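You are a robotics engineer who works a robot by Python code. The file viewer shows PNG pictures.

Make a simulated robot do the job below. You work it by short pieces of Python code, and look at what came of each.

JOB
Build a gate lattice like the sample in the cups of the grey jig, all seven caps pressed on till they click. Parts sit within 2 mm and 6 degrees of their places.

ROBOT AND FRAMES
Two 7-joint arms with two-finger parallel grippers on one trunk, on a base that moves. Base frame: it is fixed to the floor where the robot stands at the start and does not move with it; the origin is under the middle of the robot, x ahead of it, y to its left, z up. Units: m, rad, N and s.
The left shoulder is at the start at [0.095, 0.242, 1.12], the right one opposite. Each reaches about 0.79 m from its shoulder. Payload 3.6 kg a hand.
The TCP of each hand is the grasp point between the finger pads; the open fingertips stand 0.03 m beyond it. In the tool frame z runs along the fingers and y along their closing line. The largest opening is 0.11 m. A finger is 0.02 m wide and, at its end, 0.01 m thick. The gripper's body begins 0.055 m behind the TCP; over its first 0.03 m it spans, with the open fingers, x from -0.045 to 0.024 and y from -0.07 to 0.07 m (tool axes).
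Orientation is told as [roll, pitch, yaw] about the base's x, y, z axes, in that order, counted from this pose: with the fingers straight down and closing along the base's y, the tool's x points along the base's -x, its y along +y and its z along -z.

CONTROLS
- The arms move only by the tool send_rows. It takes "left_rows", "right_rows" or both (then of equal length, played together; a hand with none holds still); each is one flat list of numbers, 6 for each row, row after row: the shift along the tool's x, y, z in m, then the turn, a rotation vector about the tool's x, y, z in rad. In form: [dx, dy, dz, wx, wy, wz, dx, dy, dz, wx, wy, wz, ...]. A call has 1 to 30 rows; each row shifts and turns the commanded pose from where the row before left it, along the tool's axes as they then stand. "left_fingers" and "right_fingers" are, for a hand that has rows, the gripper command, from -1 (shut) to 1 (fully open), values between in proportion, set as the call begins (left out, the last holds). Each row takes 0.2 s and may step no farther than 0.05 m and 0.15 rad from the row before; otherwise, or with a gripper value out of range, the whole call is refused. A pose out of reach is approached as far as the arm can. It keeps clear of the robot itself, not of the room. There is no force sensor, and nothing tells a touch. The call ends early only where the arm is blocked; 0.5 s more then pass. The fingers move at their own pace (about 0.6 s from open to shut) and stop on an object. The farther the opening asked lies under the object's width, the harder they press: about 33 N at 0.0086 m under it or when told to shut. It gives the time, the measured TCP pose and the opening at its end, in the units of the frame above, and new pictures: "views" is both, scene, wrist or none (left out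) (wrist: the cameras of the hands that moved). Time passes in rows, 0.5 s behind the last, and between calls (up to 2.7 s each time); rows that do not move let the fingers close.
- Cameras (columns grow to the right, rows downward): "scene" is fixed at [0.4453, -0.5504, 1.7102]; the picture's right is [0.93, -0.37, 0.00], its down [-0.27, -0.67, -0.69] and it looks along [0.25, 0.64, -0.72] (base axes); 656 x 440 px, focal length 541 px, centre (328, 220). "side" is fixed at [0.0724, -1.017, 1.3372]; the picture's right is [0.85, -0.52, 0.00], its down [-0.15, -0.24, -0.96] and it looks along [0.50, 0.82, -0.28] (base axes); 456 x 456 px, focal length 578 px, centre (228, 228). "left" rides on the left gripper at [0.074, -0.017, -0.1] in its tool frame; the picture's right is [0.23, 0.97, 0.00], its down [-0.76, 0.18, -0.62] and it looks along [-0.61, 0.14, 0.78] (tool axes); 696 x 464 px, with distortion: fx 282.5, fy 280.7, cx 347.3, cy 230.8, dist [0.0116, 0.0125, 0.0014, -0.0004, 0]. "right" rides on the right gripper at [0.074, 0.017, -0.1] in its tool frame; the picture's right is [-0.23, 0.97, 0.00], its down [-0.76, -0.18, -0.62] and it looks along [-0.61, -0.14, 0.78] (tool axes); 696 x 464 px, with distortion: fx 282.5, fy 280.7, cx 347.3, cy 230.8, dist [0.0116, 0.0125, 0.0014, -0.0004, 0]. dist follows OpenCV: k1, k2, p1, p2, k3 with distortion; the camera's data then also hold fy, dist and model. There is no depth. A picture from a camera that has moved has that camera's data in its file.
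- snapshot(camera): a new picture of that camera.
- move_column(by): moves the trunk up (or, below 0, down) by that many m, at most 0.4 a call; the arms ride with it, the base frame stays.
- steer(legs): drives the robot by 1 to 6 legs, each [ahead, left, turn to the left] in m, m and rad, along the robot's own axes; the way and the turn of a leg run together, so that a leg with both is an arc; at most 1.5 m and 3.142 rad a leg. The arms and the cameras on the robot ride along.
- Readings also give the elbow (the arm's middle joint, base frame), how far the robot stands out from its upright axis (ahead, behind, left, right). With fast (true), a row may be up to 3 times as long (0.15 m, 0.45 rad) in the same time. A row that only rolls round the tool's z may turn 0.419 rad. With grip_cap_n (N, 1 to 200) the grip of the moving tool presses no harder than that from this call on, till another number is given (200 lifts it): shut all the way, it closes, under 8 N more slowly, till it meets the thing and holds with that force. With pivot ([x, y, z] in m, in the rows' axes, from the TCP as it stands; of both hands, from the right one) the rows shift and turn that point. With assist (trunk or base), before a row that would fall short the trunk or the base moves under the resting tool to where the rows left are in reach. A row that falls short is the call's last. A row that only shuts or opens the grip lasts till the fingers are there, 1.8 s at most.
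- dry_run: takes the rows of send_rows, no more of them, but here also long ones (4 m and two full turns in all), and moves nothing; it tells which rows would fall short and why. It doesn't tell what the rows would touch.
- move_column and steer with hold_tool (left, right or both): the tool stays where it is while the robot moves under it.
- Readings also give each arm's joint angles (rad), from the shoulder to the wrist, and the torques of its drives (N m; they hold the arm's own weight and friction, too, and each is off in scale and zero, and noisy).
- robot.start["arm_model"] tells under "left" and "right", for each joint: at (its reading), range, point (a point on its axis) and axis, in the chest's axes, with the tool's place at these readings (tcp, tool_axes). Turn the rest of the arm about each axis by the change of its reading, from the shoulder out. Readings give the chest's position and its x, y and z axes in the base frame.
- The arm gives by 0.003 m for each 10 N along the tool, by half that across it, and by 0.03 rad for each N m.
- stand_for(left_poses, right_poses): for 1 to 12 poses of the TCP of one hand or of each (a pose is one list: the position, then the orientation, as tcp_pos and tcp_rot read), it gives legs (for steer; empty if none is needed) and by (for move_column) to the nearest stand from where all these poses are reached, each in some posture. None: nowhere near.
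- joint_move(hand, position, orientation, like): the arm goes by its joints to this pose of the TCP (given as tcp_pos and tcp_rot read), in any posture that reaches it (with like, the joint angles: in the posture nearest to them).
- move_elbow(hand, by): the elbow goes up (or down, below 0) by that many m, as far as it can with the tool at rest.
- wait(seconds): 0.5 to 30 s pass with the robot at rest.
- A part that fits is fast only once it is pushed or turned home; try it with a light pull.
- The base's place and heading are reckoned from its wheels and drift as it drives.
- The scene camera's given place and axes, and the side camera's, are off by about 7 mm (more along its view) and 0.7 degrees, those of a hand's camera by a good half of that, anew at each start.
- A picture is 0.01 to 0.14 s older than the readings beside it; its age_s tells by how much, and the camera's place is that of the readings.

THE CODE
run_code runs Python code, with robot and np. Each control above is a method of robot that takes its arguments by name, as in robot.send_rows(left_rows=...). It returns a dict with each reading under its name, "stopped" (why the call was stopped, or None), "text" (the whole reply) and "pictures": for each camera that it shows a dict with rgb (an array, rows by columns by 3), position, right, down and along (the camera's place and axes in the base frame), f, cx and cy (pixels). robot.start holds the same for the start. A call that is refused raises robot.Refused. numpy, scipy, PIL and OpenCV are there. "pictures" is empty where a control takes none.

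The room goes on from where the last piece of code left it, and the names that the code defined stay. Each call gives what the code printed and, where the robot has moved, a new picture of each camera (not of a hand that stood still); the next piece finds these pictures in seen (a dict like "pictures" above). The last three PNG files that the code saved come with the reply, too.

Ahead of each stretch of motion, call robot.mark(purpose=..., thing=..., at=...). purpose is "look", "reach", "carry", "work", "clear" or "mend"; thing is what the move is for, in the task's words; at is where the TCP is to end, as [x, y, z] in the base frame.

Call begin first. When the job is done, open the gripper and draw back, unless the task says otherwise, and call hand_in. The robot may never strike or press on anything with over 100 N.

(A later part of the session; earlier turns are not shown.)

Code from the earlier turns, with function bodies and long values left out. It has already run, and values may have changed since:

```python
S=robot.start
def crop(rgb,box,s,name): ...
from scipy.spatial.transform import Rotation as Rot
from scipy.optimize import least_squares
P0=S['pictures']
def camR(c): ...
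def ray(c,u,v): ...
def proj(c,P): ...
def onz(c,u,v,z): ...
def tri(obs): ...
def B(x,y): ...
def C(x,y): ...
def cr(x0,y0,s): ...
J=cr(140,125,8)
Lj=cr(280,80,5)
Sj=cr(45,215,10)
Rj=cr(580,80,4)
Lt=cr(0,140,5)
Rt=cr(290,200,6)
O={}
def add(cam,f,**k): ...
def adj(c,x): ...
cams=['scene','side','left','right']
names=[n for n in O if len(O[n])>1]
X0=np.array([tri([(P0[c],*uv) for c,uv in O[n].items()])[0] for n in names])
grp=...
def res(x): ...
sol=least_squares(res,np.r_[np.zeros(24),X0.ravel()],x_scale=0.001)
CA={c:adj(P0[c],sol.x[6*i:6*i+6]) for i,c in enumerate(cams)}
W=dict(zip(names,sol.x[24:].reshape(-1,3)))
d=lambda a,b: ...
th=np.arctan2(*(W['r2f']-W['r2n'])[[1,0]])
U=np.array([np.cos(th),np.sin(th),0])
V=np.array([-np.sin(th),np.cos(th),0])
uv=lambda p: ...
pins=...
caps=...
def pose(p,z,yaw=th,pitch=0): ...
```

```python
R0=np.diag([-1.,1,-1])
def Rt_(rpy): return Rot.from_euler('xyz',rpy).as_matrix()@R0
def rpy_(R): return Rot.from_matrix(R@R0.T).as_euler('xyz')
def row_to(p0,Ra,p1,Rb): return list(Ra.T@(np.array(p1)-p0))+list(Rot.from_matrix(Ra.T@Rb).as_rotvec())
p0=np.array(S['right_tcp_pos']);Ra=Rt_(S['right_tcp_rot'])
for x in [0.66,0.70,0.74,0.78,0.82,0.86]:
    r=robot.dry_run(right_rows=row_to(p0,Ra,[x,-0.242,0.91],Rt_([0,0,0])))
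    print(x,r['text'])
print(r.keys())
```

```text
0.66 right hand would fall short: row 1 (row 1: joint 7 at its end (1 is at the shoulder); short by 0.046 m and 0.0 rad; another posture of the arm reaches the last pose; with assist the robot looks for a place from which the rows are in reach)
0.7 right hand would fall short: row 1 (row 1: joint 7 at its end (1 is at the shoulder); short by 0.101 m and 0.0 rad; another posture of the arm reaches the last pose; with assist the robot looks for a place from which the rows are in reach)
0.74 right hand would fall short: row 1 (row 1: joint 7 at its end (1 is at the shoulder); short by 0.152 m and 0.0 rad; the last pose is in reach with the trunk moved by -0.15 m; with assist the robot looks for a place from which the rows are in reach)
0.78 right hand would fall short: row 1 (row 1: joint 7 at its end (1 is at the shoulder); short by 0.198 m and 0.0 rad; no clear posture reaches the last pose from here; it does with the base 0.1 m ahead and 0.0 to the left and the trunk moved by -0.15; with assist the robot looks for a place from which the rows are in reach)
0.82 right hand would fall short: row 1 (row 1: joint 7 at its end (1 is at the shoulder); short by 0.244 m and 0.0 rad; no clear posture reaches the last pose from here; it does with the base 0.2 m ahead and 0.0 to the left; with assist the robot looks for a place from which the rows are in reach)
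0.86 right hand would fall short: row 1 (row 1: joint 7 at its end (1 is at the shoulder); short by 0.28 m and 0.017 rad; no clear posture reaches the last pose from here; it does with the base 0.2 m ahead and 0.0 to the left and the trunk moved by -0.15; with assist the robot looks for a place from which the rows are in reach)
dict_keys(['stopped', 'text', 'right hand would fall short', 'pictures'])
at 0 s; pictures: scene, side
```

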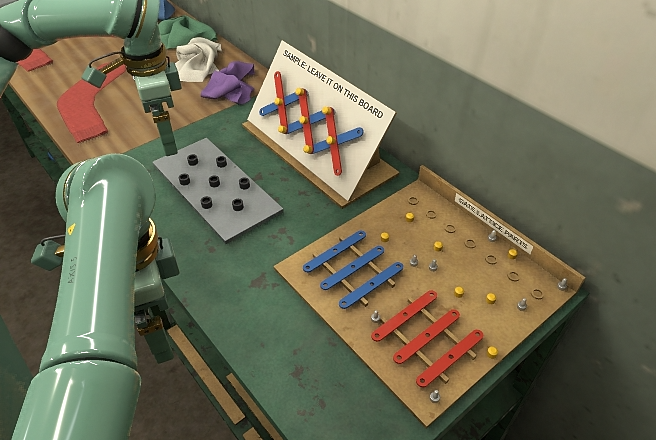

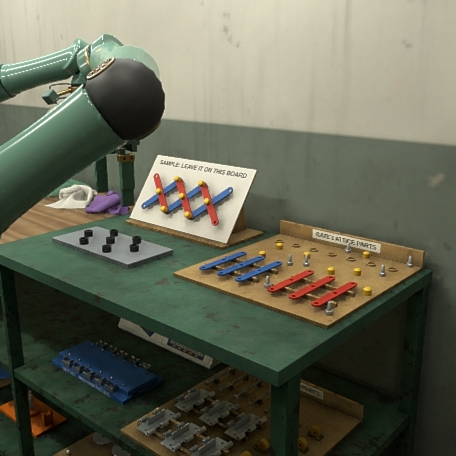

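```python
def xy(u,v,z=0): return u*U+v*V+np.array([0,0,z])
for v in [0.0,-0.2]:
  for u in [0.8,0.9,0.95,1.0,1.05,1.1,1.15,1.2,1.3]:
    r=robot.stand_for(right_poses=[pose(xy(u,v),0.91)])
    L=r['legs']
    if L: 
        h=sum(l[2] for l in L); print(u,v,L,r['by'],uv(np.array([L[0][0],L[0][1],0]))[:2],round(np.degrees(h-th)))
    else: print(u,v,r['text'])
```

```text
0.8 0.0 [[0.15, 0.15, 0.0], [0.0, 0.0, 0.524]] 0.0 [0.1875 0.0992] 13
0.9 0.0 [[0.15, 0.15, 0.0], [0.0, 0.0, 1.047]] 0.0 [0.1875 0.0992] 43
0.95 0.0 [[0.15, 0.15, 0.0], [0.0, 0.0, 1.047]] -0.1 [0.1875 0.0992] 43
1.0 0.0 [[0.15, 0.15, 0.0], [0.0, 0.0, 1.047]] -0.1 [0.1875 0.0992] 43
1.05 0.0 legs: None
by: None
1.1 0.0 legs: None
by: None
1.15 0.0 legs: None
by: None
1.2 0.0 legs: None
by: None
1.3 0.0 legs: None
by: None
0.8 -0.2 [[0.15, 0.0, 0.0], [0.0, 0.0, 0.524]] -0.1 [ 0.1433 -0.0442] 13
0.9 -0.2 [[0.225, -0.075, 0.0], [0.0, 0.0, 1.047]] 0.0 [ 0.1929 -0.1379] 43
0.95 -0.2 [[0.225, -0.075, 0.0], [0.0, 0.0, 1.047]] -0.1 [ 0.1929 -0.1379] 43
1.0 -0.2 [[0.225, -0.075, 0.0], [0.0, 0.0, 1.047]] -0.1 [ 0.1929 -0.1379] 43
1.05 -0.2 legs: None
by: None
1.1 -0.2 legs: None
by: None
1.15 -0.2 legs: None
by: None
1.2 -0.2 legs: None
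by: None
1.3 -0.2 legs: None
by: None
at 0 s; pictures: scene, side
```

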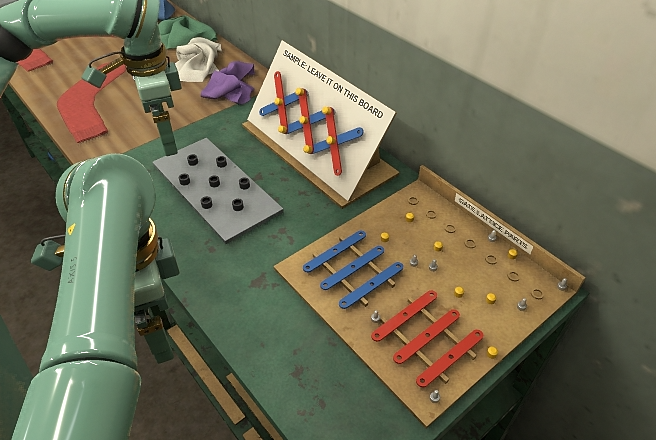

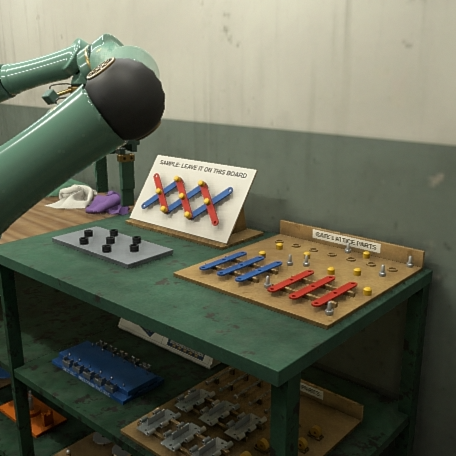

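```python
AM=S['arm_model']['right']
q_at=np.array(AM['at']);PT=np.array(AM['point']);AX=np.array(AM['axis']);AX/=np.linalg.norm(AX,axis=1)[:,None];RNG=np.array(AM['range'])
TA=np.array(AM['tool_axes']).T
def fk(q):
    R=np.eye(3);t=np.zeros(3);pts=[];axs=[]
    for i in range(7):
        pts.append(R@PT[i]+t);axs.append(R@AX[i])
        Ri=Rot.from_rotvec(AX[i]*(q[i]-q_at[i])).as_matrix()
        t=t+R@(PT[i]-Ri@PT[i]);R=R@Ri
    return R@np.array(AM['tcp'])+t,R@TA,np.array(pts),np.array(axs)
Cp=np.array(S['chest position']);Cr=np.array(S['chest axes']).T
def Rz(a): return Rot.from_euler('z',a).as_matrix()
def chest_for(ub,vb,h):
    R=Rz(th+h); return xy(ub,vb)+R@Cp,R@Cr
def ik(p,R,q0,ch,elz=None):
    cp,cR=ch
    def f(q):
        a,b,pts,_=fk(q); 
        r=list((cR@a+cp-p)*100)+list(Rot.from_matrix((cR@b).T@R).as_rotvec()*30)+list((q-q0)*0.01)
        if elz is not None: r.append(((cR@pts[3]+cp)[2]-elz)*0.3)
        return r
    s=least_squares(f,np.clip(q0,RNG[:,0]+.06,RNG[:,1]-.06),bounds=(RNG[:,0]+.05,RNG[:,1]-.05))
    return s.x,np.linalg.norm(s.fun[:6])/100,cR@fk(s.x)[2][3]+cp
def Rtool(yaw,tilt=0):
    # yaw in table frame (deg); tilt>0: fingers lean toward the camera side (tool +x)
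    return Rz(th+np.radians(yaw))@R0@Rot.from_euler('y',np.radians(tilt)).as_matrix()
print(Rtool(180,30))
def test(ub,vb,h):
    ch=chest_for(ub,vb,np.radians(h)); q=q_at.copy(); q[6]=0.3
    for n,yaw,tilt in [('cM',225,0),('cL',225,0),('cL',135,0),('cFL',200,0),('cR',180,0),('b0m',180,0),('p2',180,0),('p3',180,0),('r2m',180,0),('k5',180,0),('p4',180,0),('p5',170,30),('p6',180,30),('k6',180,30),('k1',180,0)]:
        R=Rtool(yaw,tilt); p=W[n].copy(); p[2]=0.875; p=p-R[:,2]*0.03
        q,e,el=ik(p,R,q,ch,1.25); print(n,yaw,tilt,round(e,4),q.round(2),uv(el).round(2))
test(0.18,-0.05,48)
# wall: paint border line in scene and side
def plane(c,a,b): n=np.cross(ray(c,*a),ray(c,*b)); return n,n@c['position']
n1,d1=plane(CA['scene'],(386,0),(655,170)); n2,d2=plane(CA['side'],(165,121),(455,145))
for v in [-0.4,0,0.4]:
    print(uv(np.linalg.solve(np.array([n1,n2,V]),[d1,d2,v])))
```

```text
[[ 0.8276  0.2945  0.4778]
 [ 0.255  -0.9557  0.1472]
 [ 0.5     0.     -0.866 ]]
cM 225 0 0.0 [ 2.28  0.46 -2.36  1.75 -1.48  1.18  0.71] [ 0.69 -0.03  1.24]
cL 225 0 0.0 [ 2.24  0.09 -2.52  1.28 -1.05  1.16  0.43] [0.63 0.07 1.24]
cL 135 0 0.0 [ 2.24  0.09 -2.52  1.28 -1.05  1.16  2.01] [0.63 0.07 1.24]
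cFL 200 0 0.0 [ 2.26  0.27 -2.52  1.4  -1.16  1.15  0.83] [0.66 0.02 1.24]
cR 180 0 0.0 [ 2.45  0.72 -2.5   2.09 -1.62  1.13  1.59] [ 0.71 -0.11  1.25]
b0m 180 0 0.0 [ 0.57  1.98 -0.72  2.25 -1.81  1.27  0.92] [ 0.63 -0.35  1.23]
p2 180 0 0.0 [ 1.11  2.41 -1.48  2.29 -1.74  1.14  0.4 ] [ 0.49 -0.42  1.25]
p3 180 0 0.0 [ 0.78  2.52 -1.82  1.91 -0.93  0.74 -0.51] [ 0.49 -0.38  1.31]
r2m 180 0 0.0 [ 1.04  2.39 -1.64  1.8  -1.39  1.08 -0.23] [ 0.49 -0.41  1.26]
k5 180 0 0.0 [ 0.88  2.2  -1.59  1.42 -1.14  1.13 -0.49] [ 0.56 -0.39  1.24]
p4 180 0 0.0 [-0.02  1.91 -1.01  0.81 -0.71  1.33 -0.78] [ 0.67 -0.32  1.19]
p5 170 30 0.0 [-0.1   1.91 -1.05  0.88 -0.09  0.62 -0.65] [ 0.67 -0.31  1.19]
p6 180 30 0.0 [-0.26  2.18 -0.81  1.37 -0.04  0.29 -0.47] [ 0.68 -0.25  1.25]
k6 180 30 0.0 [-0.14  2.1  -0.94  1.27 -0.02  0.38 -0.64] [ 0.68 -0.28  1.24]
k1 180 0 0.0 [-0.56  2.52 -0.6   1.4  -0.18  0.92 -0.29] [ 0.69 -0.13  1.28]
[ 1.085  -0.4     1.1489]
[1.1578 0.     1.1353]
[1.2307 0.4    1.1216]
at 0 s; pictures: none, as the robot has not moved
```

```python
def tipPose(p,yaw,tilt=0):
    R=Rtool(yaw,tilt); return np.array(p)-R[:,2]*0.03,R
def at(n,z): p=W[n].copy();p[2]=z;return p
def hyp(ub,vb,h,seq):
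    Rb=Rz(th+np.radians(h)); b=xy(ub,vb)
    p=np.array(S['right_tcp_pos']);R=Rt_(S['right_tcp_rot']); rows=[]
    for tip,yaw,tilt in seq:
        p1,R1=tipPose(tip,yaw,tilt); p1=Rb.T@(p1-b);R1=Rb.T@R1
        rows+=row_to(p,R,p1,R1);p,R=p1,R1
    return robot.dry_run(right_rows=rows)['text']
for ub,vb,h in [(0.18,-0.05,48),(0.18,-0.02,35),(0.18,0.02,22)]:
    print(ub,vb,h,uv(chest_for(ub,vb,np.radians(h))[0]+chest_for(ub,vb,np.radians(h))[1]@PT[1]))
    pre=[(xy(0.62,0.15,1.03),-60,0),(xy(0.66,0.0,0.98),-150,0)]
    via=(xy(0.70,-0.08,0.95),-180,0)
    for tg in [[('p3',-180,0),('p2',-180,0)],[('p5',-195,35),('p6',-180,35)],[('r2m',-180,0),('b0m',-180,0)],[('p4',-180,0),('k1',-180,0)]]:
        seq=list(pre)
        for n,yaw,tilt in tg:
            seq+=[(at(n,0.93),yaw,tilt),(at(n,0.87),yaw,tilt),(at(n,0.93),yaw,tilt),via,(at('cL' if tilt==0 else 'cM',0.93),-150,tilt),(at('cL' if tilt==0 else 'cM',0.885),-150,tilt),via]
        print('  ',[t[0] for t in tg],hyp(ub,vb,h,seq[:-1])[:400])
```

```text
0.18 -0.05 48 [ 0.4241 -0.1401  1.1195]
   ['p3', 'p2'] every row is in reach
   ['p5', 'p6'] every row is in reach
   ['r2m', 'b0m'] every row is in reach
   ['p4', 'k1'] every row is in reach
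0.18 -0.02 35 [ 0.3976 -0.1627  1.1195]
   ['p3', 'p2'] every row is in reach
   ['p5', 'p6'] every row is in reach
   ['r2m', 'b0m'] every row is in reach
   ['p4', 'k1'] every row is in reach
0.18 0.02 22 [ 0.3599 -0.168   1.1195]
   ['p3', 'p2'] every row is in reach
   ['p5', 'p6'] every row is in reach
   ['r2m', 'b0m'] every row is in reach
   ['p4', 'k1'] right hand would fall short: row 3, 4, 5 (row 3: the arm is stretched; short by 0.02 m and 0.017 rad; another posture of the arm reaches the last pose; with assist the robot looks for a place from which the rows are in reach)
at 0 s; pictures: scene, side
```

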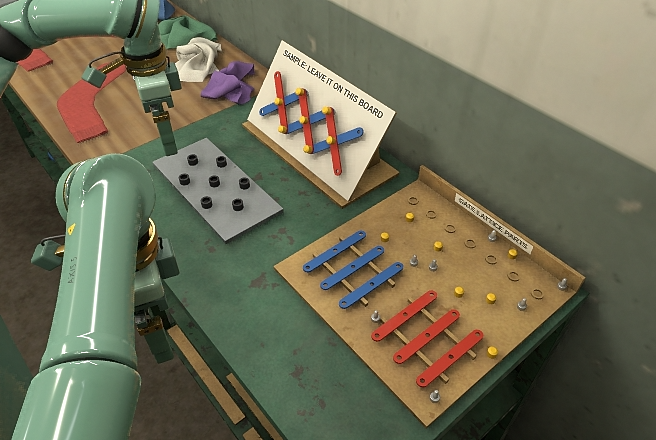

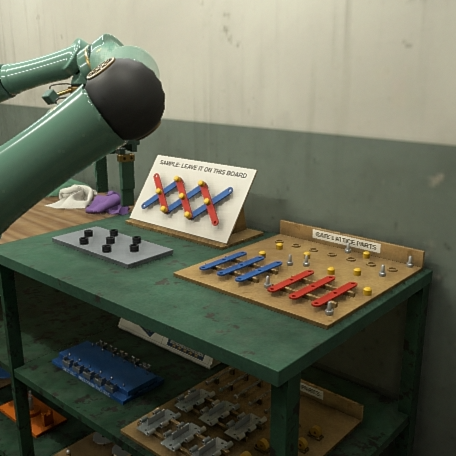

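```python
bx,by_,bh=S['robot x, y, heading']
turn=th+np.radians(42)-bh
dv=Rz(-bh)@(xy(0.18,-0.04)-np.array([bx,by_,0]))
al=Rz(-turn/2)@dv/(np.sin(turn/2)/(turn/2))
endtcp=xy(0.18,-0.04)+Rz(th+np.radians(42))@np.array(S['right_tcp_pos'])
print(al,turn,endtcp)
robot.mark(purpose='reach',thing='gate lattice parts and grey jig',at=[float(a) for a in endtcp])
r=robot.steer(legs=[[float(al[0]),float(al[1]),float(turn)]])
print(r['text'])
```

```text
[ 0.173  -0.0796  0.    ] 1.0289399058869064 [0.4757 0.3052 1.1389]
t: 3.3
left_tcp_pos: [0.1943, 0.5742, 1.1437]
left_tcp_rot: [0.0, 0.0, 1.027]
left_opening: 0.1099
left_joint angles: [2.485, 0.874, -1.838, 1.686, 2.861, -2.262, 1.623]
left_joint torques: [10.28, -4.61, 7.27, -2.65, 0.0, 0.08, 0.09]
left_elbow: [-0.0723, 0.4867, 1.2551]
right_tcp_pos: [0.4806, 0.3055, 1.1398]
right_tcp_rot: [-0.002, 0.004, 1.025]
right_opening: 0.1099
right_joint angles: [2.445, 0.543, -1.639, 1.913, -1.614, 2.016, -2.44]
right_joint torques: [11.14, -0.03, 5.16, -2.8, 0.0, 0.0, 0.02]
right_elbow: [0.6731, 0.0924, 1.2896]
trunk travel left (down, up): [-0.237, 0.526]
robot x, y, heading: [0.1858, 0.0137, 1.028]
stands out: [0.534, 0.325, 0.536, 0.438]
chest position: [0.2253, 0.0827, 1.1237]
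chest axes: [[0.5062, 0.8363, -0.2106], [-0.8555, 0.5178, -0.0003], [0.1088, 0.1803, 0.9776]]
at 3 s; pictures: scene, right, left, side
```

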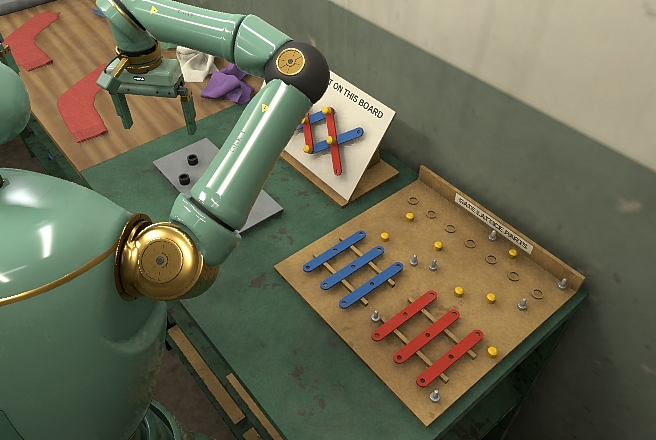

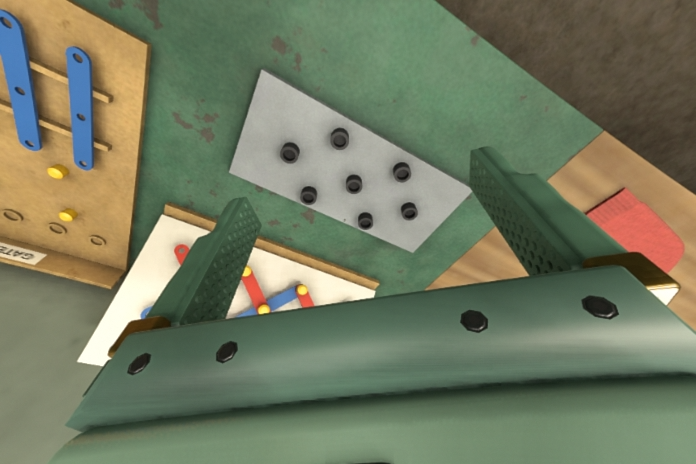

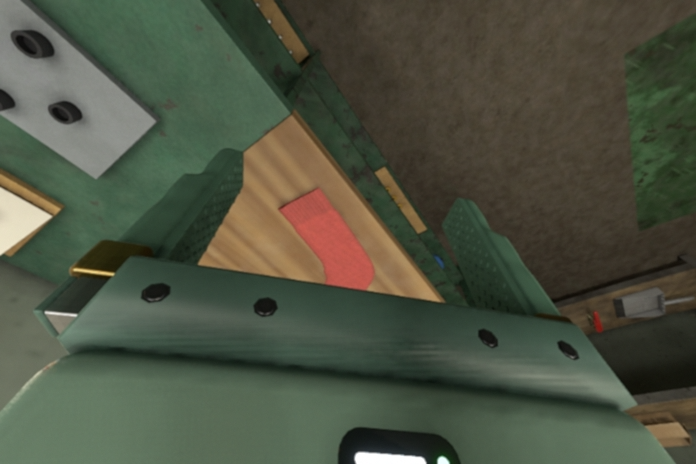

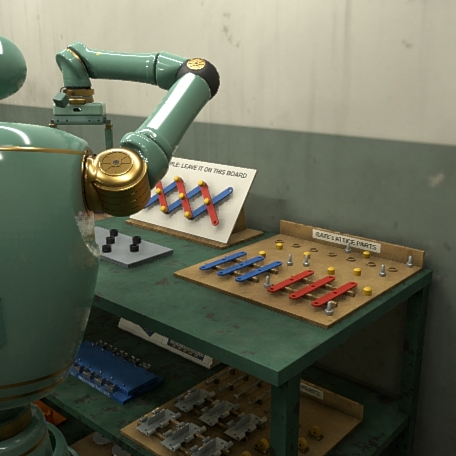

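```python
import pickle
from scipy.spatial.transform import Slerp
LOG=[]
cmd={'p':np.array(r['right_tcp_pos']),'R':Rz(1.027)@R0}
def log(r,pic,tag):
    LOG.append(dict(tag=tag,t=r['t'],p=np.array(r['right_tcp_pos']),R=Rt_(r['right_tcp_rot']),cp=cmd['p'].copy(),cR=cmd['R'].copy(),op=r['right_opening'],q=np.array(r['right_joint angles']),tau=np.array(r['right_joint torques']),pic=pic,chest=(np.array(r['chest position']),np.array(r['chest axes']).T)))
    return len(LOG)-1
log(r,seen['right'],'stand'); LEFT0=seen['left']
def path(wps,vmax=0.04,wmax=0.14,blend=0.04,ease=(0.012,0.008)):
    """wps: list of (p,R) TCP poses; smooth corners; returns list of poses"""
    ps=[cmd['p']]+[w[0] for w in wps];Rs=[cmd['R']]+[w[1] for w in wps]
    k=vmax/wmax
    seg=[max(np.linalg.norm(ps[i+1]-ps[i]),k*Rot.from_matrix(Rs[i].T@Rs[i+1]).magnitude(),1e-6) for i in range(len(wps))]
    s=np.r_[0,np.cumsum(seg)];L=s[-1];ps=np.array(ps);sl=Slerp(s,Rot.from_matrix(np.array(Rs)))
    def pos(x):
        w=min(blend,x,L-x); xs=np.clip(x+np.linspace(-w,w,11),0,L)
        return np.array([np.interp(xs,s,ps[:,j]).mean() for j in range(3)])
    for n in range(1,200):
        st=np.array([min(vmax,ease[0]*(1+1.2*i),ease[1]*(1+1.2*(n-1-i))) for i in range(n)])
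        if st.sum()>=L: break
    xs=np.minimum(np.cumsum(st)*L/st.sum(),L)
    return [(pos(x),sl(x).as_matrix()) for x in xs]
def rows_of(poses):
    p,R=cmd['p'],cmd['R'];rows=[]
    for p1,R1 in poses: rows+=row_to(p,R,p1,R1);p,R=p1,R1
    return [float(a) for a in rows]
def fing(w): return float(np.clip(w/0.055-1,-1,1))
def play(poses,tag,width=None,cap=None,views='wrist',check=False):
    if check:
        t=robot.dry_run(right_rows=rows_of(poses[:30]))['text']
        if 'every row' not in t: raise Exception(t)
    for i in range(0,len(poses),30):
        part=poses[i:i+30];kw={}
        if width is not None: kw['right_fingers']=fing(width)
        if cap is not None: kw['grip_cap_n']=cap
        last=i+30>=len(poses)
        r=robot.send_rows(right_rows=rows_of(part),views=views if last else 'none',**kw)
        cmd['p'],cmd['R']=part[-1][0].copy(),part[-1][1].copy()
        if r['stopped'] or 'short' in r['text']: print('!!',r['text']); log(r,r['pictures'].get('right'),tag); raise Exception('stopped')
    i=log(r,r['pictures'].get('right'),tag);e=LOG[i]
    print(i,tag,'n',len(poses),'t',r['t'],'tip',uv(e['cp']+e['cR'][:,2]*.03),'err mm',(uv(e['p']-e['cp'])*1e3).round(1),'mrad',(uv(Rot.from_matrix(e['R']@e['cR'].T).as_rotvec())*1e3).round(0),'op',e['op'],'q',e['q'].round(2),'elb',uv(np.array(r['right_elbow'])).round(2))
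    return i
def mark(purpose,thing,p): robot.mark(purpose=purpose,thing=thing,at=[float(a) for a in p])
mark('reach','pin',tipPose(at('p0',0.873),-180)[0])
play(path([tipPose(xy(0.62,0.10,0.99),-25)]),'way1',width=0.03,check=True)
play(path([tipPose(xy(0.72,-0.10,0.96),-105)]),'way2',check=True)
play(path([tipPose(at('p0',0.925),-180)]),'hover p0',check=True)
for i,n in zip([1,2,3],'abc'): crop(LOG[i]['pic']['rgb'],(0,0,696,340),2,n+'.png')
```

```text
1 way1 n 12 t 6.0 tip [0.62 0.1  0.99] err mm [-1.6 -1.4 -0.9] mrad [ 0.  3. -3.] op 0.0305 q [ 2.21  0.84 -1.75  2.14 -1.85  1.86 -1.3 ] elb [ 0.71 -0.18  1.21]
2 way2 n 13 t 9.0 tip [ 0.72 -0.1   0.96] err mm [-1.6 -1.7 -0.5] mrad [-1.  1.  2.] op 0.0305 q [ 2.24  1.59 -1.8   2.24 -2.2   2.18 -0.69] elb [ 0.64 -0.37  1.12]
3 hover p0 n 13 t 12.0 tip [ 0.8385 -0.2325  0.925 ] err mm [-3.6 -1.2 -0.9] mrad [-7.  0. -1.] op 0.0305 q [ 2.3   1.75 -1.92  1.75 -2.4   2.18 -0.02] elb [ 0.61 -0.4   1.1 ]
at 12 s; pictures: scene, right, side, a.png, b.png, c.png
```

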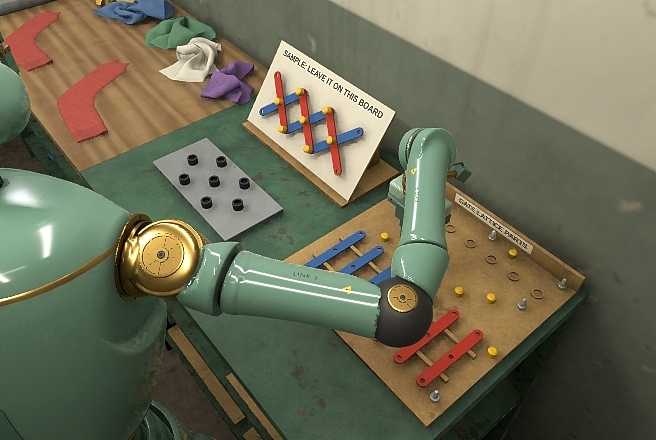

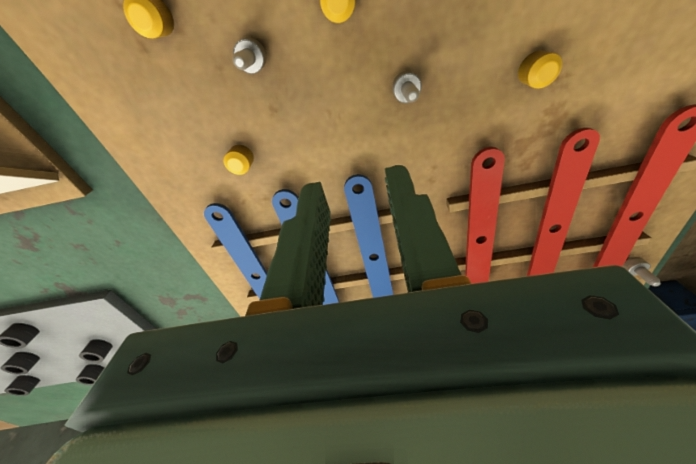

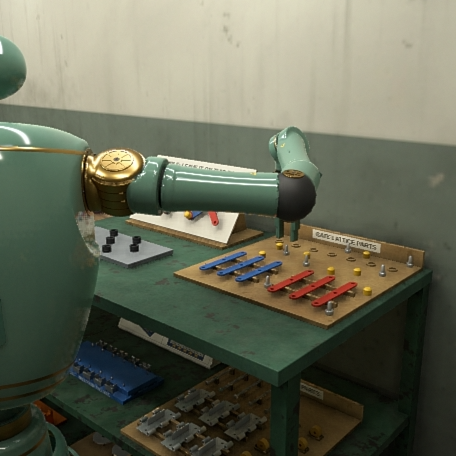

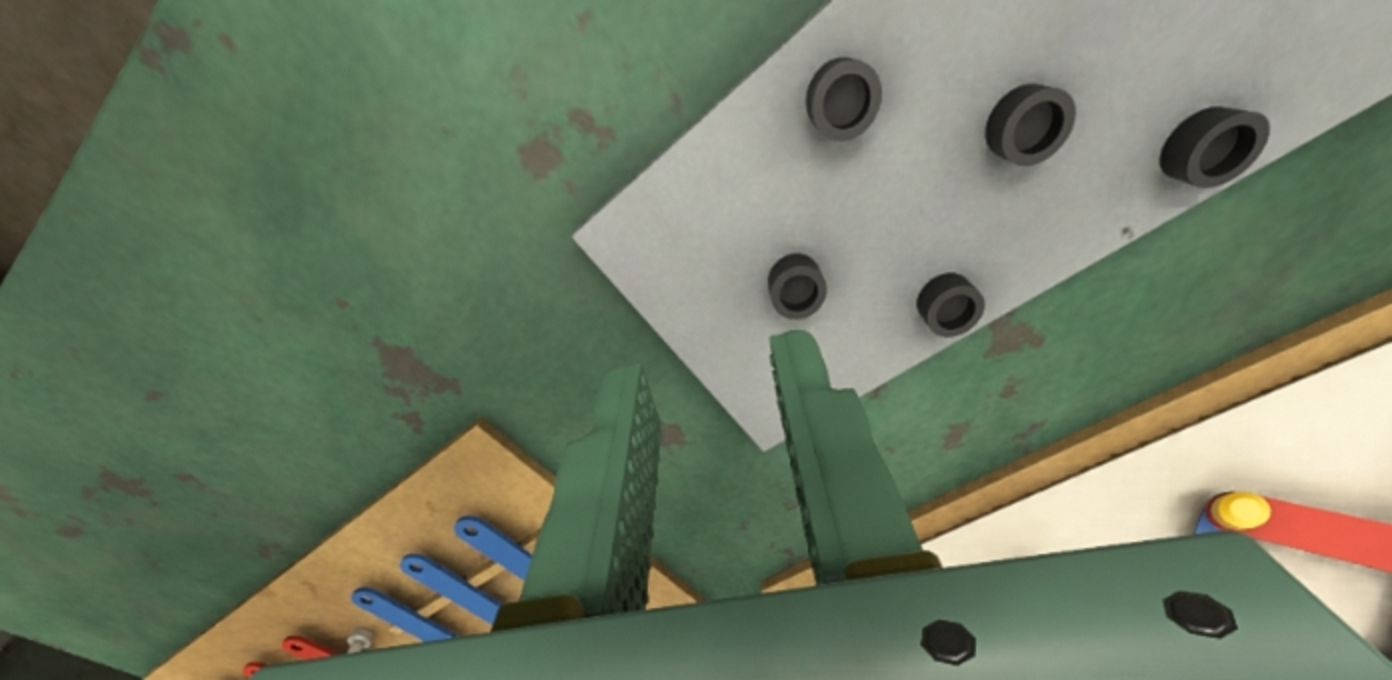

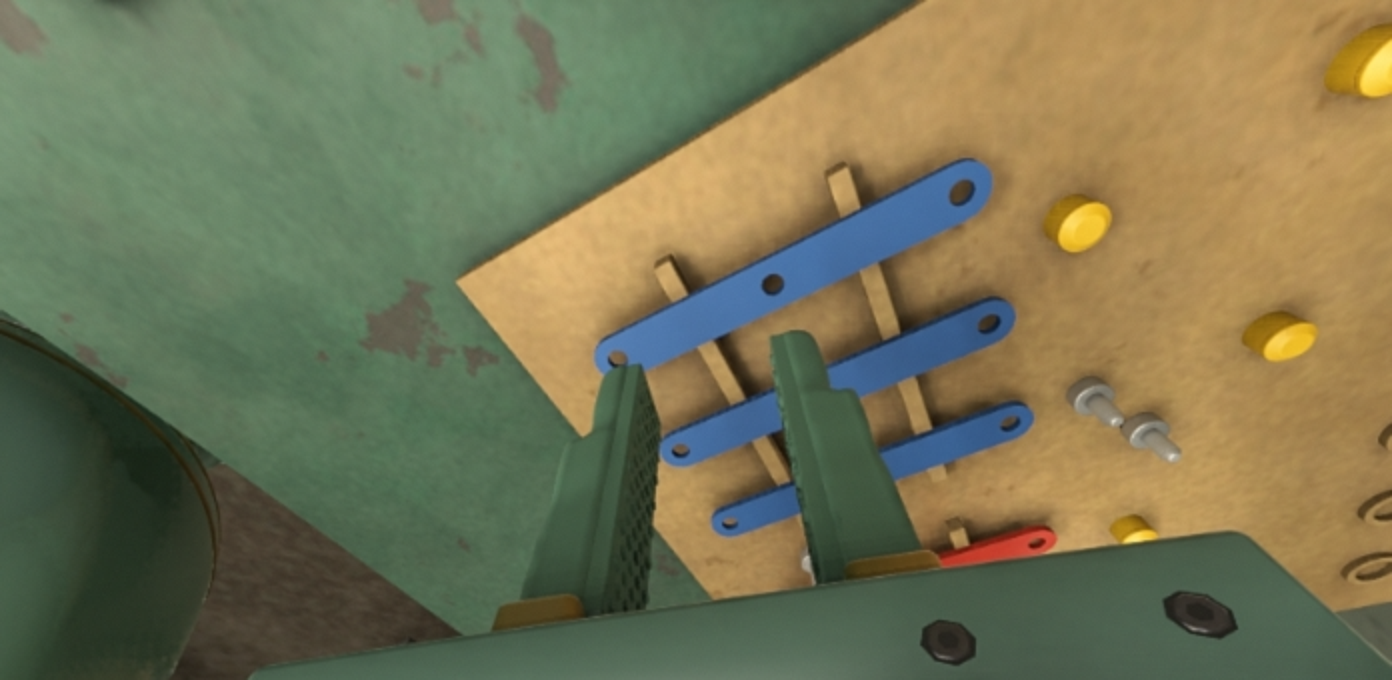

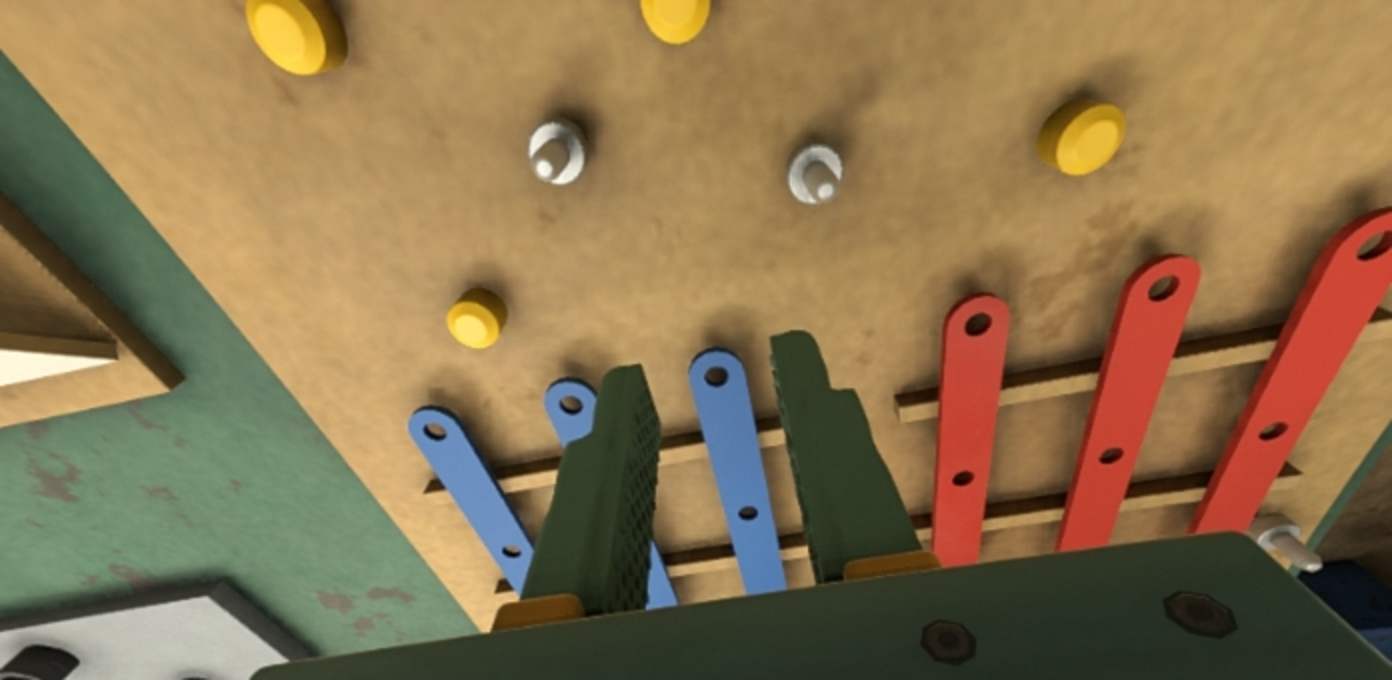

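```python
a=P0['side']['rgb'][215:330,230:420];b=seen['side']['rgb'][215:330,230:420]
crop(np.vstack([a,b]),(0,0,190,230),6,'a.png')
for i in [2,3]:
    c=LOG[i]['pic']
    for n in ['p0','p1','k0','k2','k3','b0f','b0m']: print(i,n,proj(c,W[n])*2)
c=LOG[3]['pic']
print(uv(onz(c,278,76,0.869)),uv(onz(c,408,87,0.869)),uv(onz(c,358,187.5,0.8778)))
c=LOG[2]['pic']
print(uv(onz(c,545,199,0.869)),uv(onz(c,574,216,0.869)),uv(onz(c,505,211,0.8778)))
sn=robot.snapshot(camera='right'); crop(sn['pictures']['right']['rgb'],(200,0,500,200),4,'b.png')
```

```text
2 p0 [[1062.5152  392.0655]]
2 p1 [[1119.5543  427.9469]]
2 k0 [[1050.365   222.1157]]
2 k2 [[1259.4956  338.9056]]
2 k3 [[1119.2429  537.8018]]
2 b0f [[927.8329 182.3169]]
2 b0m [[742.6271 278.2411]]
3 p0 [[686.2252 290.2637]]
3 p1 [[775.5611 202.3069]]
3 k0 [[446.9715 349.2648]]
3 k2 [[631.6458  47.0275]]
3 k3 [[1032.8297  173.9866]]
3 b0f [[409.9645 448.7393]]
3 b0m [[491.3663 564.166 ]]
[ 0.8877 -0.2054  0.869 ] [ 0.8644 -0.2789  0.869 ] [ 0.8088 -0.2363  0.8778]
[ 0.849  -0.2417  0.869 ] [ 0.8711 -0.2751  0.869 ] [ 0.8127 -0.2307  0.8778]
at 12 s; pictures: a.png, b.png
```

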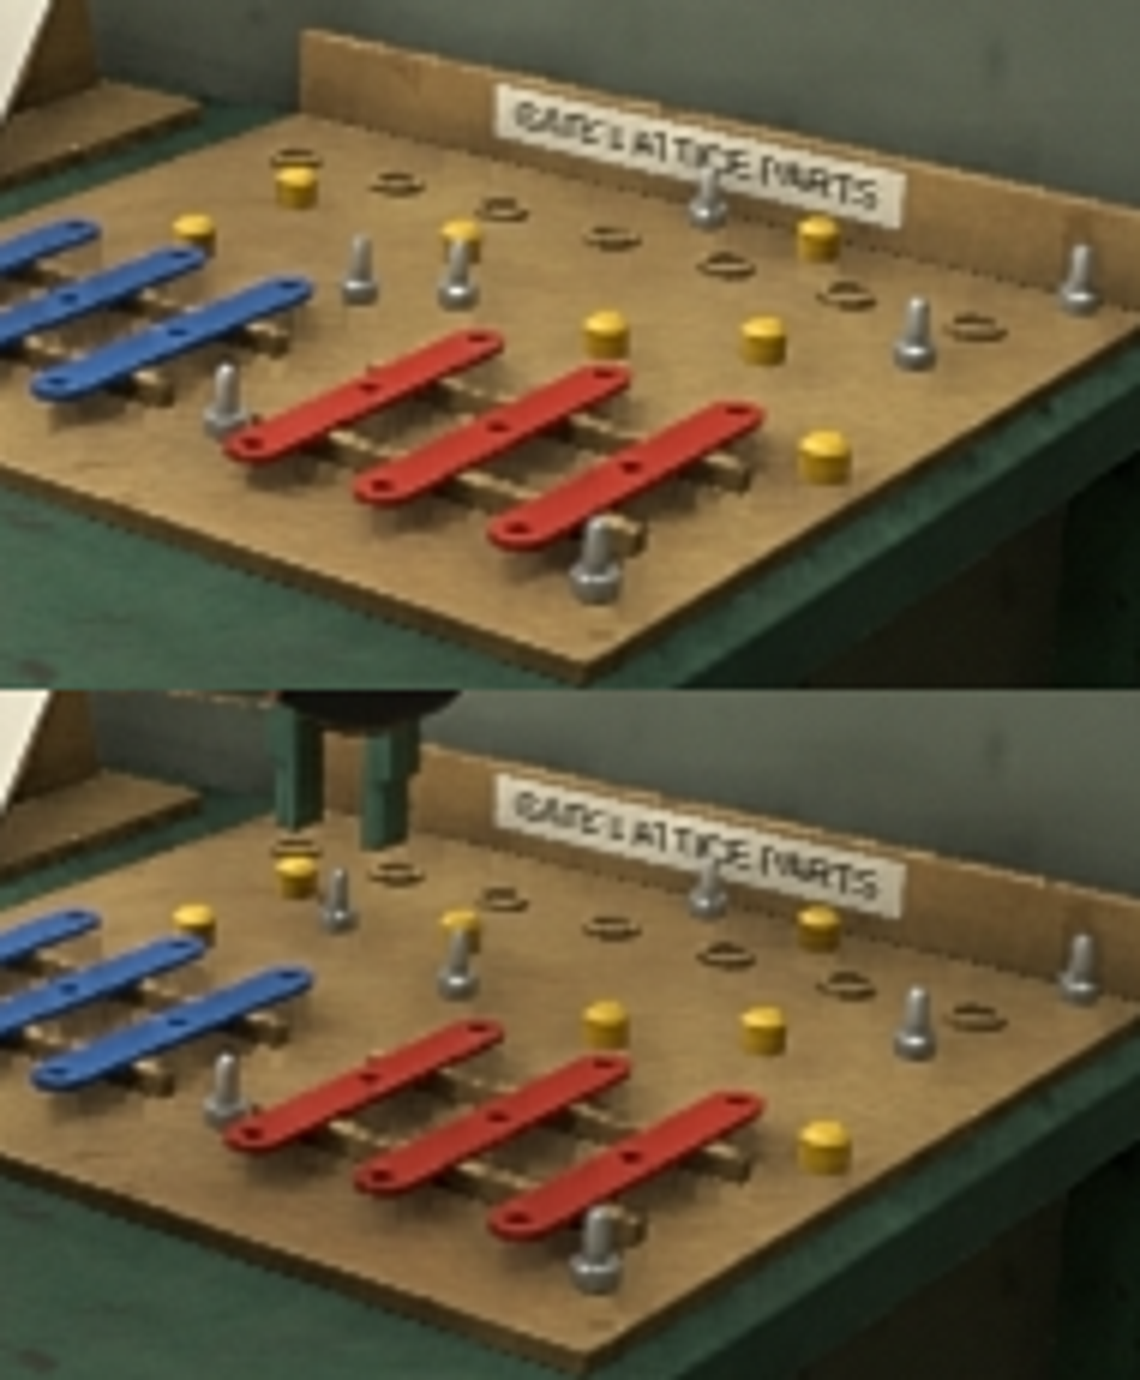

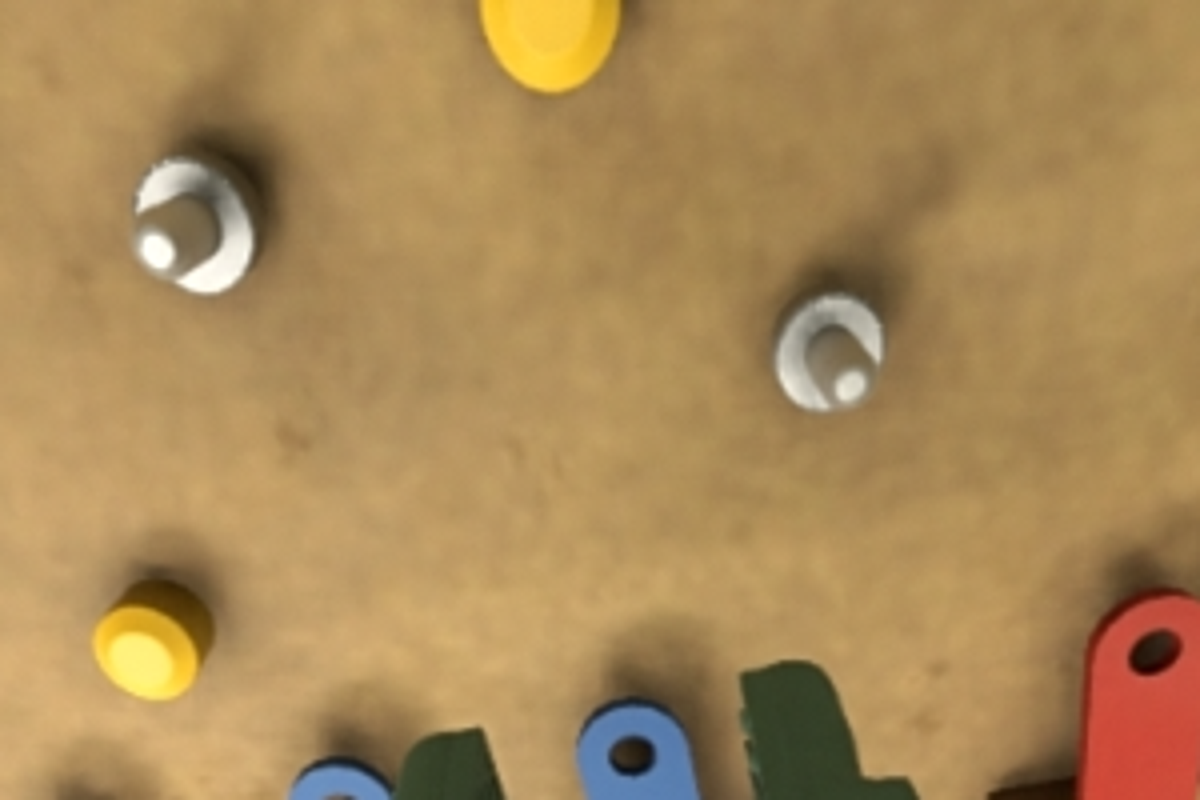

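```python
def zoom(i,box,s,name,g=1.0):
    rgb=LOG[i]['pic']['rgb'] if isinstance(i,int) else i
    crop((255*(rgb/255.)**g).astype(np.uint8),box,s,name)
zoom(1,(375,15,645,180),5,'a.png',0.6)
zoom(2,(460,70,680,250),6,'b.png')
zoom(3,(280,150,440,310),7,'c.png',0.6)
```

```text
at 12 s; pictures: a.png, b.png, c.png
```

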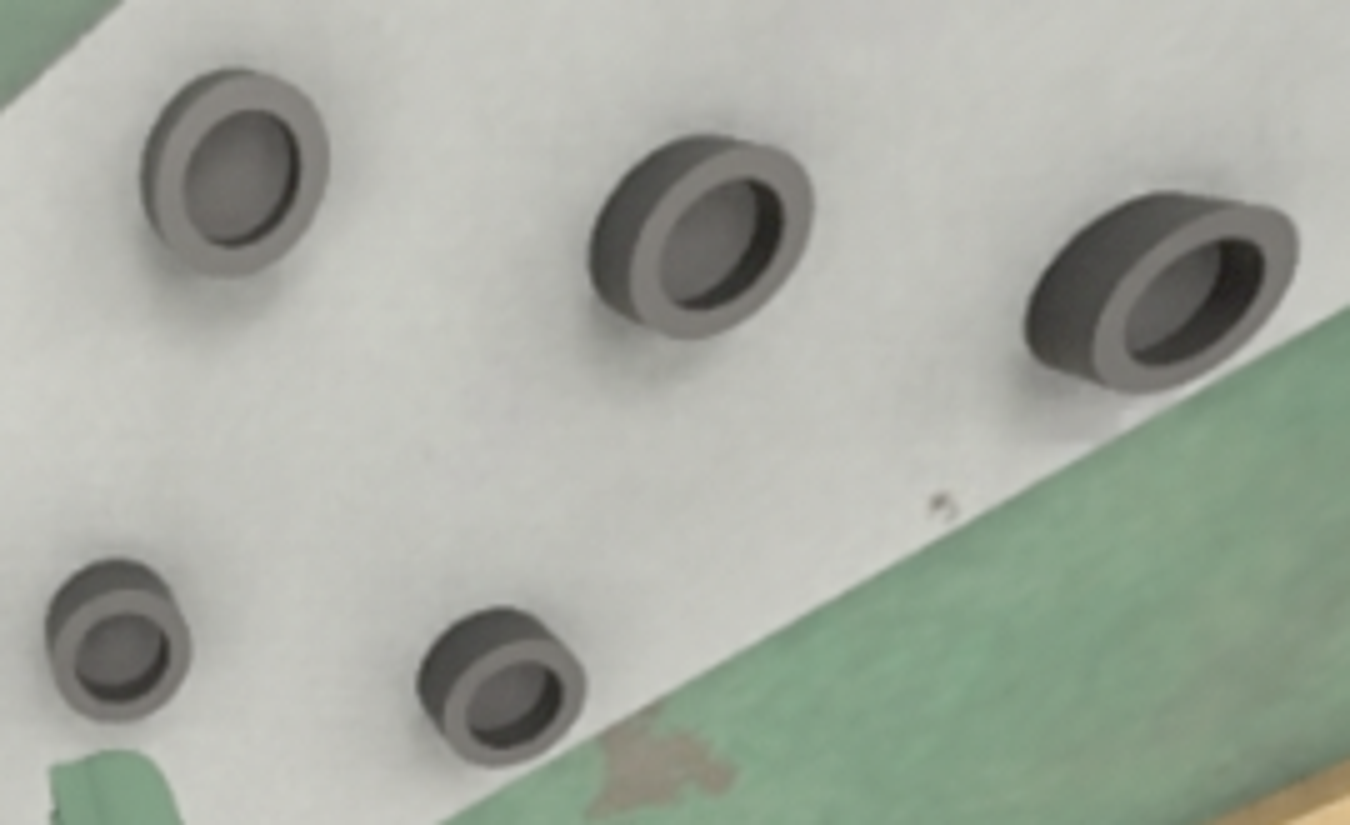

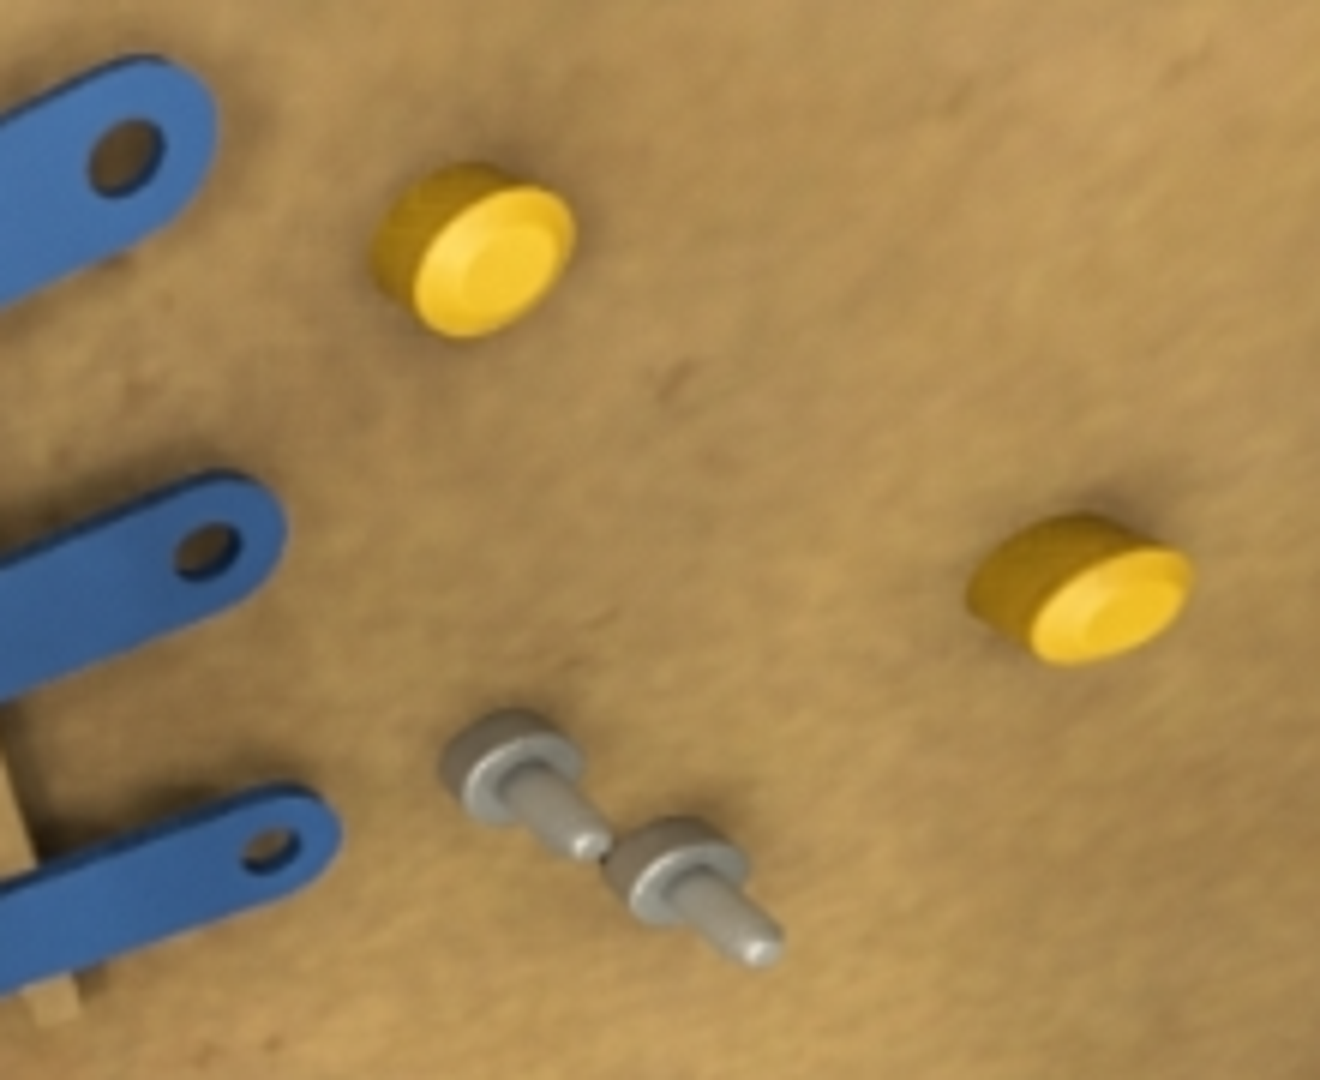

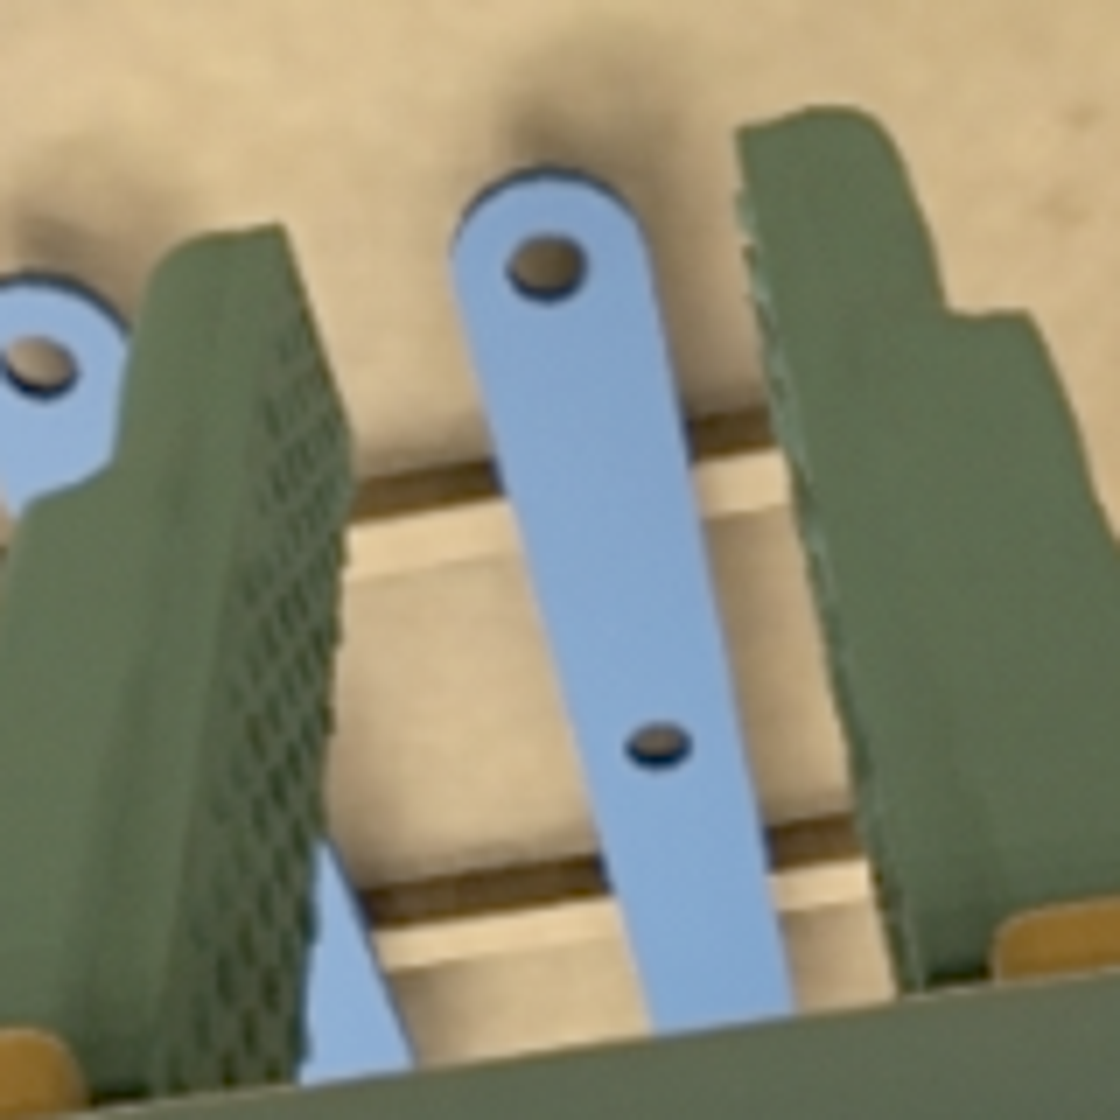

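```python
c0=P0['right'];Rtcp0=Rt_(S['right_tcp_rot'])
for e in LOG:
    c=e['pic']; print(e['R'].T@(c['position']-e['p']), Rot.from_matrix(e['R'].T@camR(c)).as_rotvec())
HEp=np.mean([e['R'].T@(e['pic']['position']-e['p']) for e in LOG],0)
HER=Rot.from_matrix([e['R'].T@camR(e['pic']) for e in LOG]).mean().as_matrix()
INTR={k:c0[k] for k in ['f','fy','cx','cy','dist']}
def rv(w): return Rot.from_rotvec(w).as_matrix()
def mkcam(p,R,he):
    Rc=R@HER@rv(he[3:6]); c=dict(INTR); c['position']=p+R@(HEp+he[:3]); c['right'],c['down'],c['along']=Rc.T; return c
h2=lambda x,y:(x/2,y/2); h1=lambda x,y:(x+.5,y+.5)
O2={}
def add2(i,f,**k):
    for n,p in k.items(): O2.setdefault(n,{})[i]=f(*p)
add2(1,h2,cNR=(845,98),cM=(1037,124),cFL=(1226,147),cR=(798,290),cFR=(953,309),jNR=(573,236),jFR=(764,451),tNL=(481,421),b0n=(471,531),b1n=(416,569),b2n=(366,601),r0n=(294,646))
add2(2,h2,tNL=(457,283),b0n=(617,358),b0m=(772,284),b0f=(961,191),b1n=(681,450),b1f=(988,322),b2n=(729,523),b2f=(1010,422),r0f=(1038,541))
add2(3,h2,b0f=(434,430),b0m=(511,551),b1f=(570,404),b2f=(716,375),b2m=(748,513),r0f=(978,323),r0m=(963,478),r1f=(1162,287),r1m=(1111,456),r2f=(1374,245),r2m=(1272,431),jFR=(208,596))
add2(0,h1,cNR=(340,141),cR=(290,155),cM=(354,186),cNL=(402,173),cL=(409,213),cFL=(365,222),cFR=(308,197),jNR=(261,69),jFR=(229,172),jFL=(413,252),b0n=(78,56),b0m=(81,117),b0f=(84,163),b1n=(6,20),b1m=(20,91),b1f=(30,144),tNL=(149,44))
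W['b1f']=2*W['b1m']-W['b1n'];W['b2f']=2*W['b2m']-W['b2n']
F7=cr(280,150,7)
FING=[((.01,-.01525,.03),F7(283,224)),((-.01,-.01525,.03),F7(352,440)),((.01,.01525,.03),F7(735,130))]
def res(x):
    he=x[:6];T=x[6:13];r=[]
    for i in range(4):
        d=x[13+6*i:19+6*i];c=mkcam(LOG[i]['p']+d[:3],rv(d[3:])@LOG[i]['R'],he)
        for n in O2:
            if i in O2[n]:
                P=W['cM']+(1+T[6])*rv(T[3:6])@(W[n]-W['cM'])+T[:3]
                r+=list((proj(c,P)[0]-O2[n][i])/0.7)
        r+=list(d[:3]/0.0007)+list(d[3:]/0.002)
    r+=list(he[:3]/.003)+list(he[3:]/.005)+list(T[3:5]/0.001)
    return np.array(r)
sol=least_squares(res,np.zeros(37),x_scale=.001)
print(np.sqrt(np.mean(sol.fun**2)));print(sol.x[:6],sol.x[6:13]);print(sol.x[13:].reshape(4,6))
c=mkcam(np.zeros(3),np.eye(3),sol.x[:6])
for P,o in FING: print(proj(c,P),o,proj(mkcam(np.zeros(3),np.eye(3),np.zeros(6)),P))
solP=sol.x.copy()
```

```text
[ 0.0761  0.0173 -0.0996] [-0.4813 -0.6018  1.7222]
[ 0.0736  0.0174 -0.1012] [-0.4783 -0.605   1.7226]
[ 0.0743  0.0182 -0.1012] [-0.4776 -0.603   1.7218]
[ 0.0748  0.018  -0.1016] [-0.4772 -0.6039  1.7223]
0.9605731544802351
[-0.0004 -0.0038  0.     -0.0048 -0.002   0.0009] [ 0.0058 -0.0029 -0.0004 -0.0004 -0.0002 -0.0052  0.0069]
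[[-0.0001  0.0001 -0.0002  0.0025  0.0017  0.0022]
 [ 0.0001 -0.0001 -0.0001 -0.0015  0.0009 -0.0013]
 [-0.0003 -0.0001 -0.0002 -0.0008 -0.0006 -0.0011]
 [ 0.0002  0.0001  0.0004  0.002  -0.      0.    ]]
[[321.0648 176.3056]] (320.42857142857144, 182.0) [[313.6507 179.8113]]
[[331.2823 207.5304]] (330.2857142857143, 212.85714285714286) [[324.3079 210.6963]]
[[379.7489 163.8833]] (385.0, 168.57142857142858) [[371.7518 167.6284]]
at 12 s; pictures: none, as the robot has not moved
```

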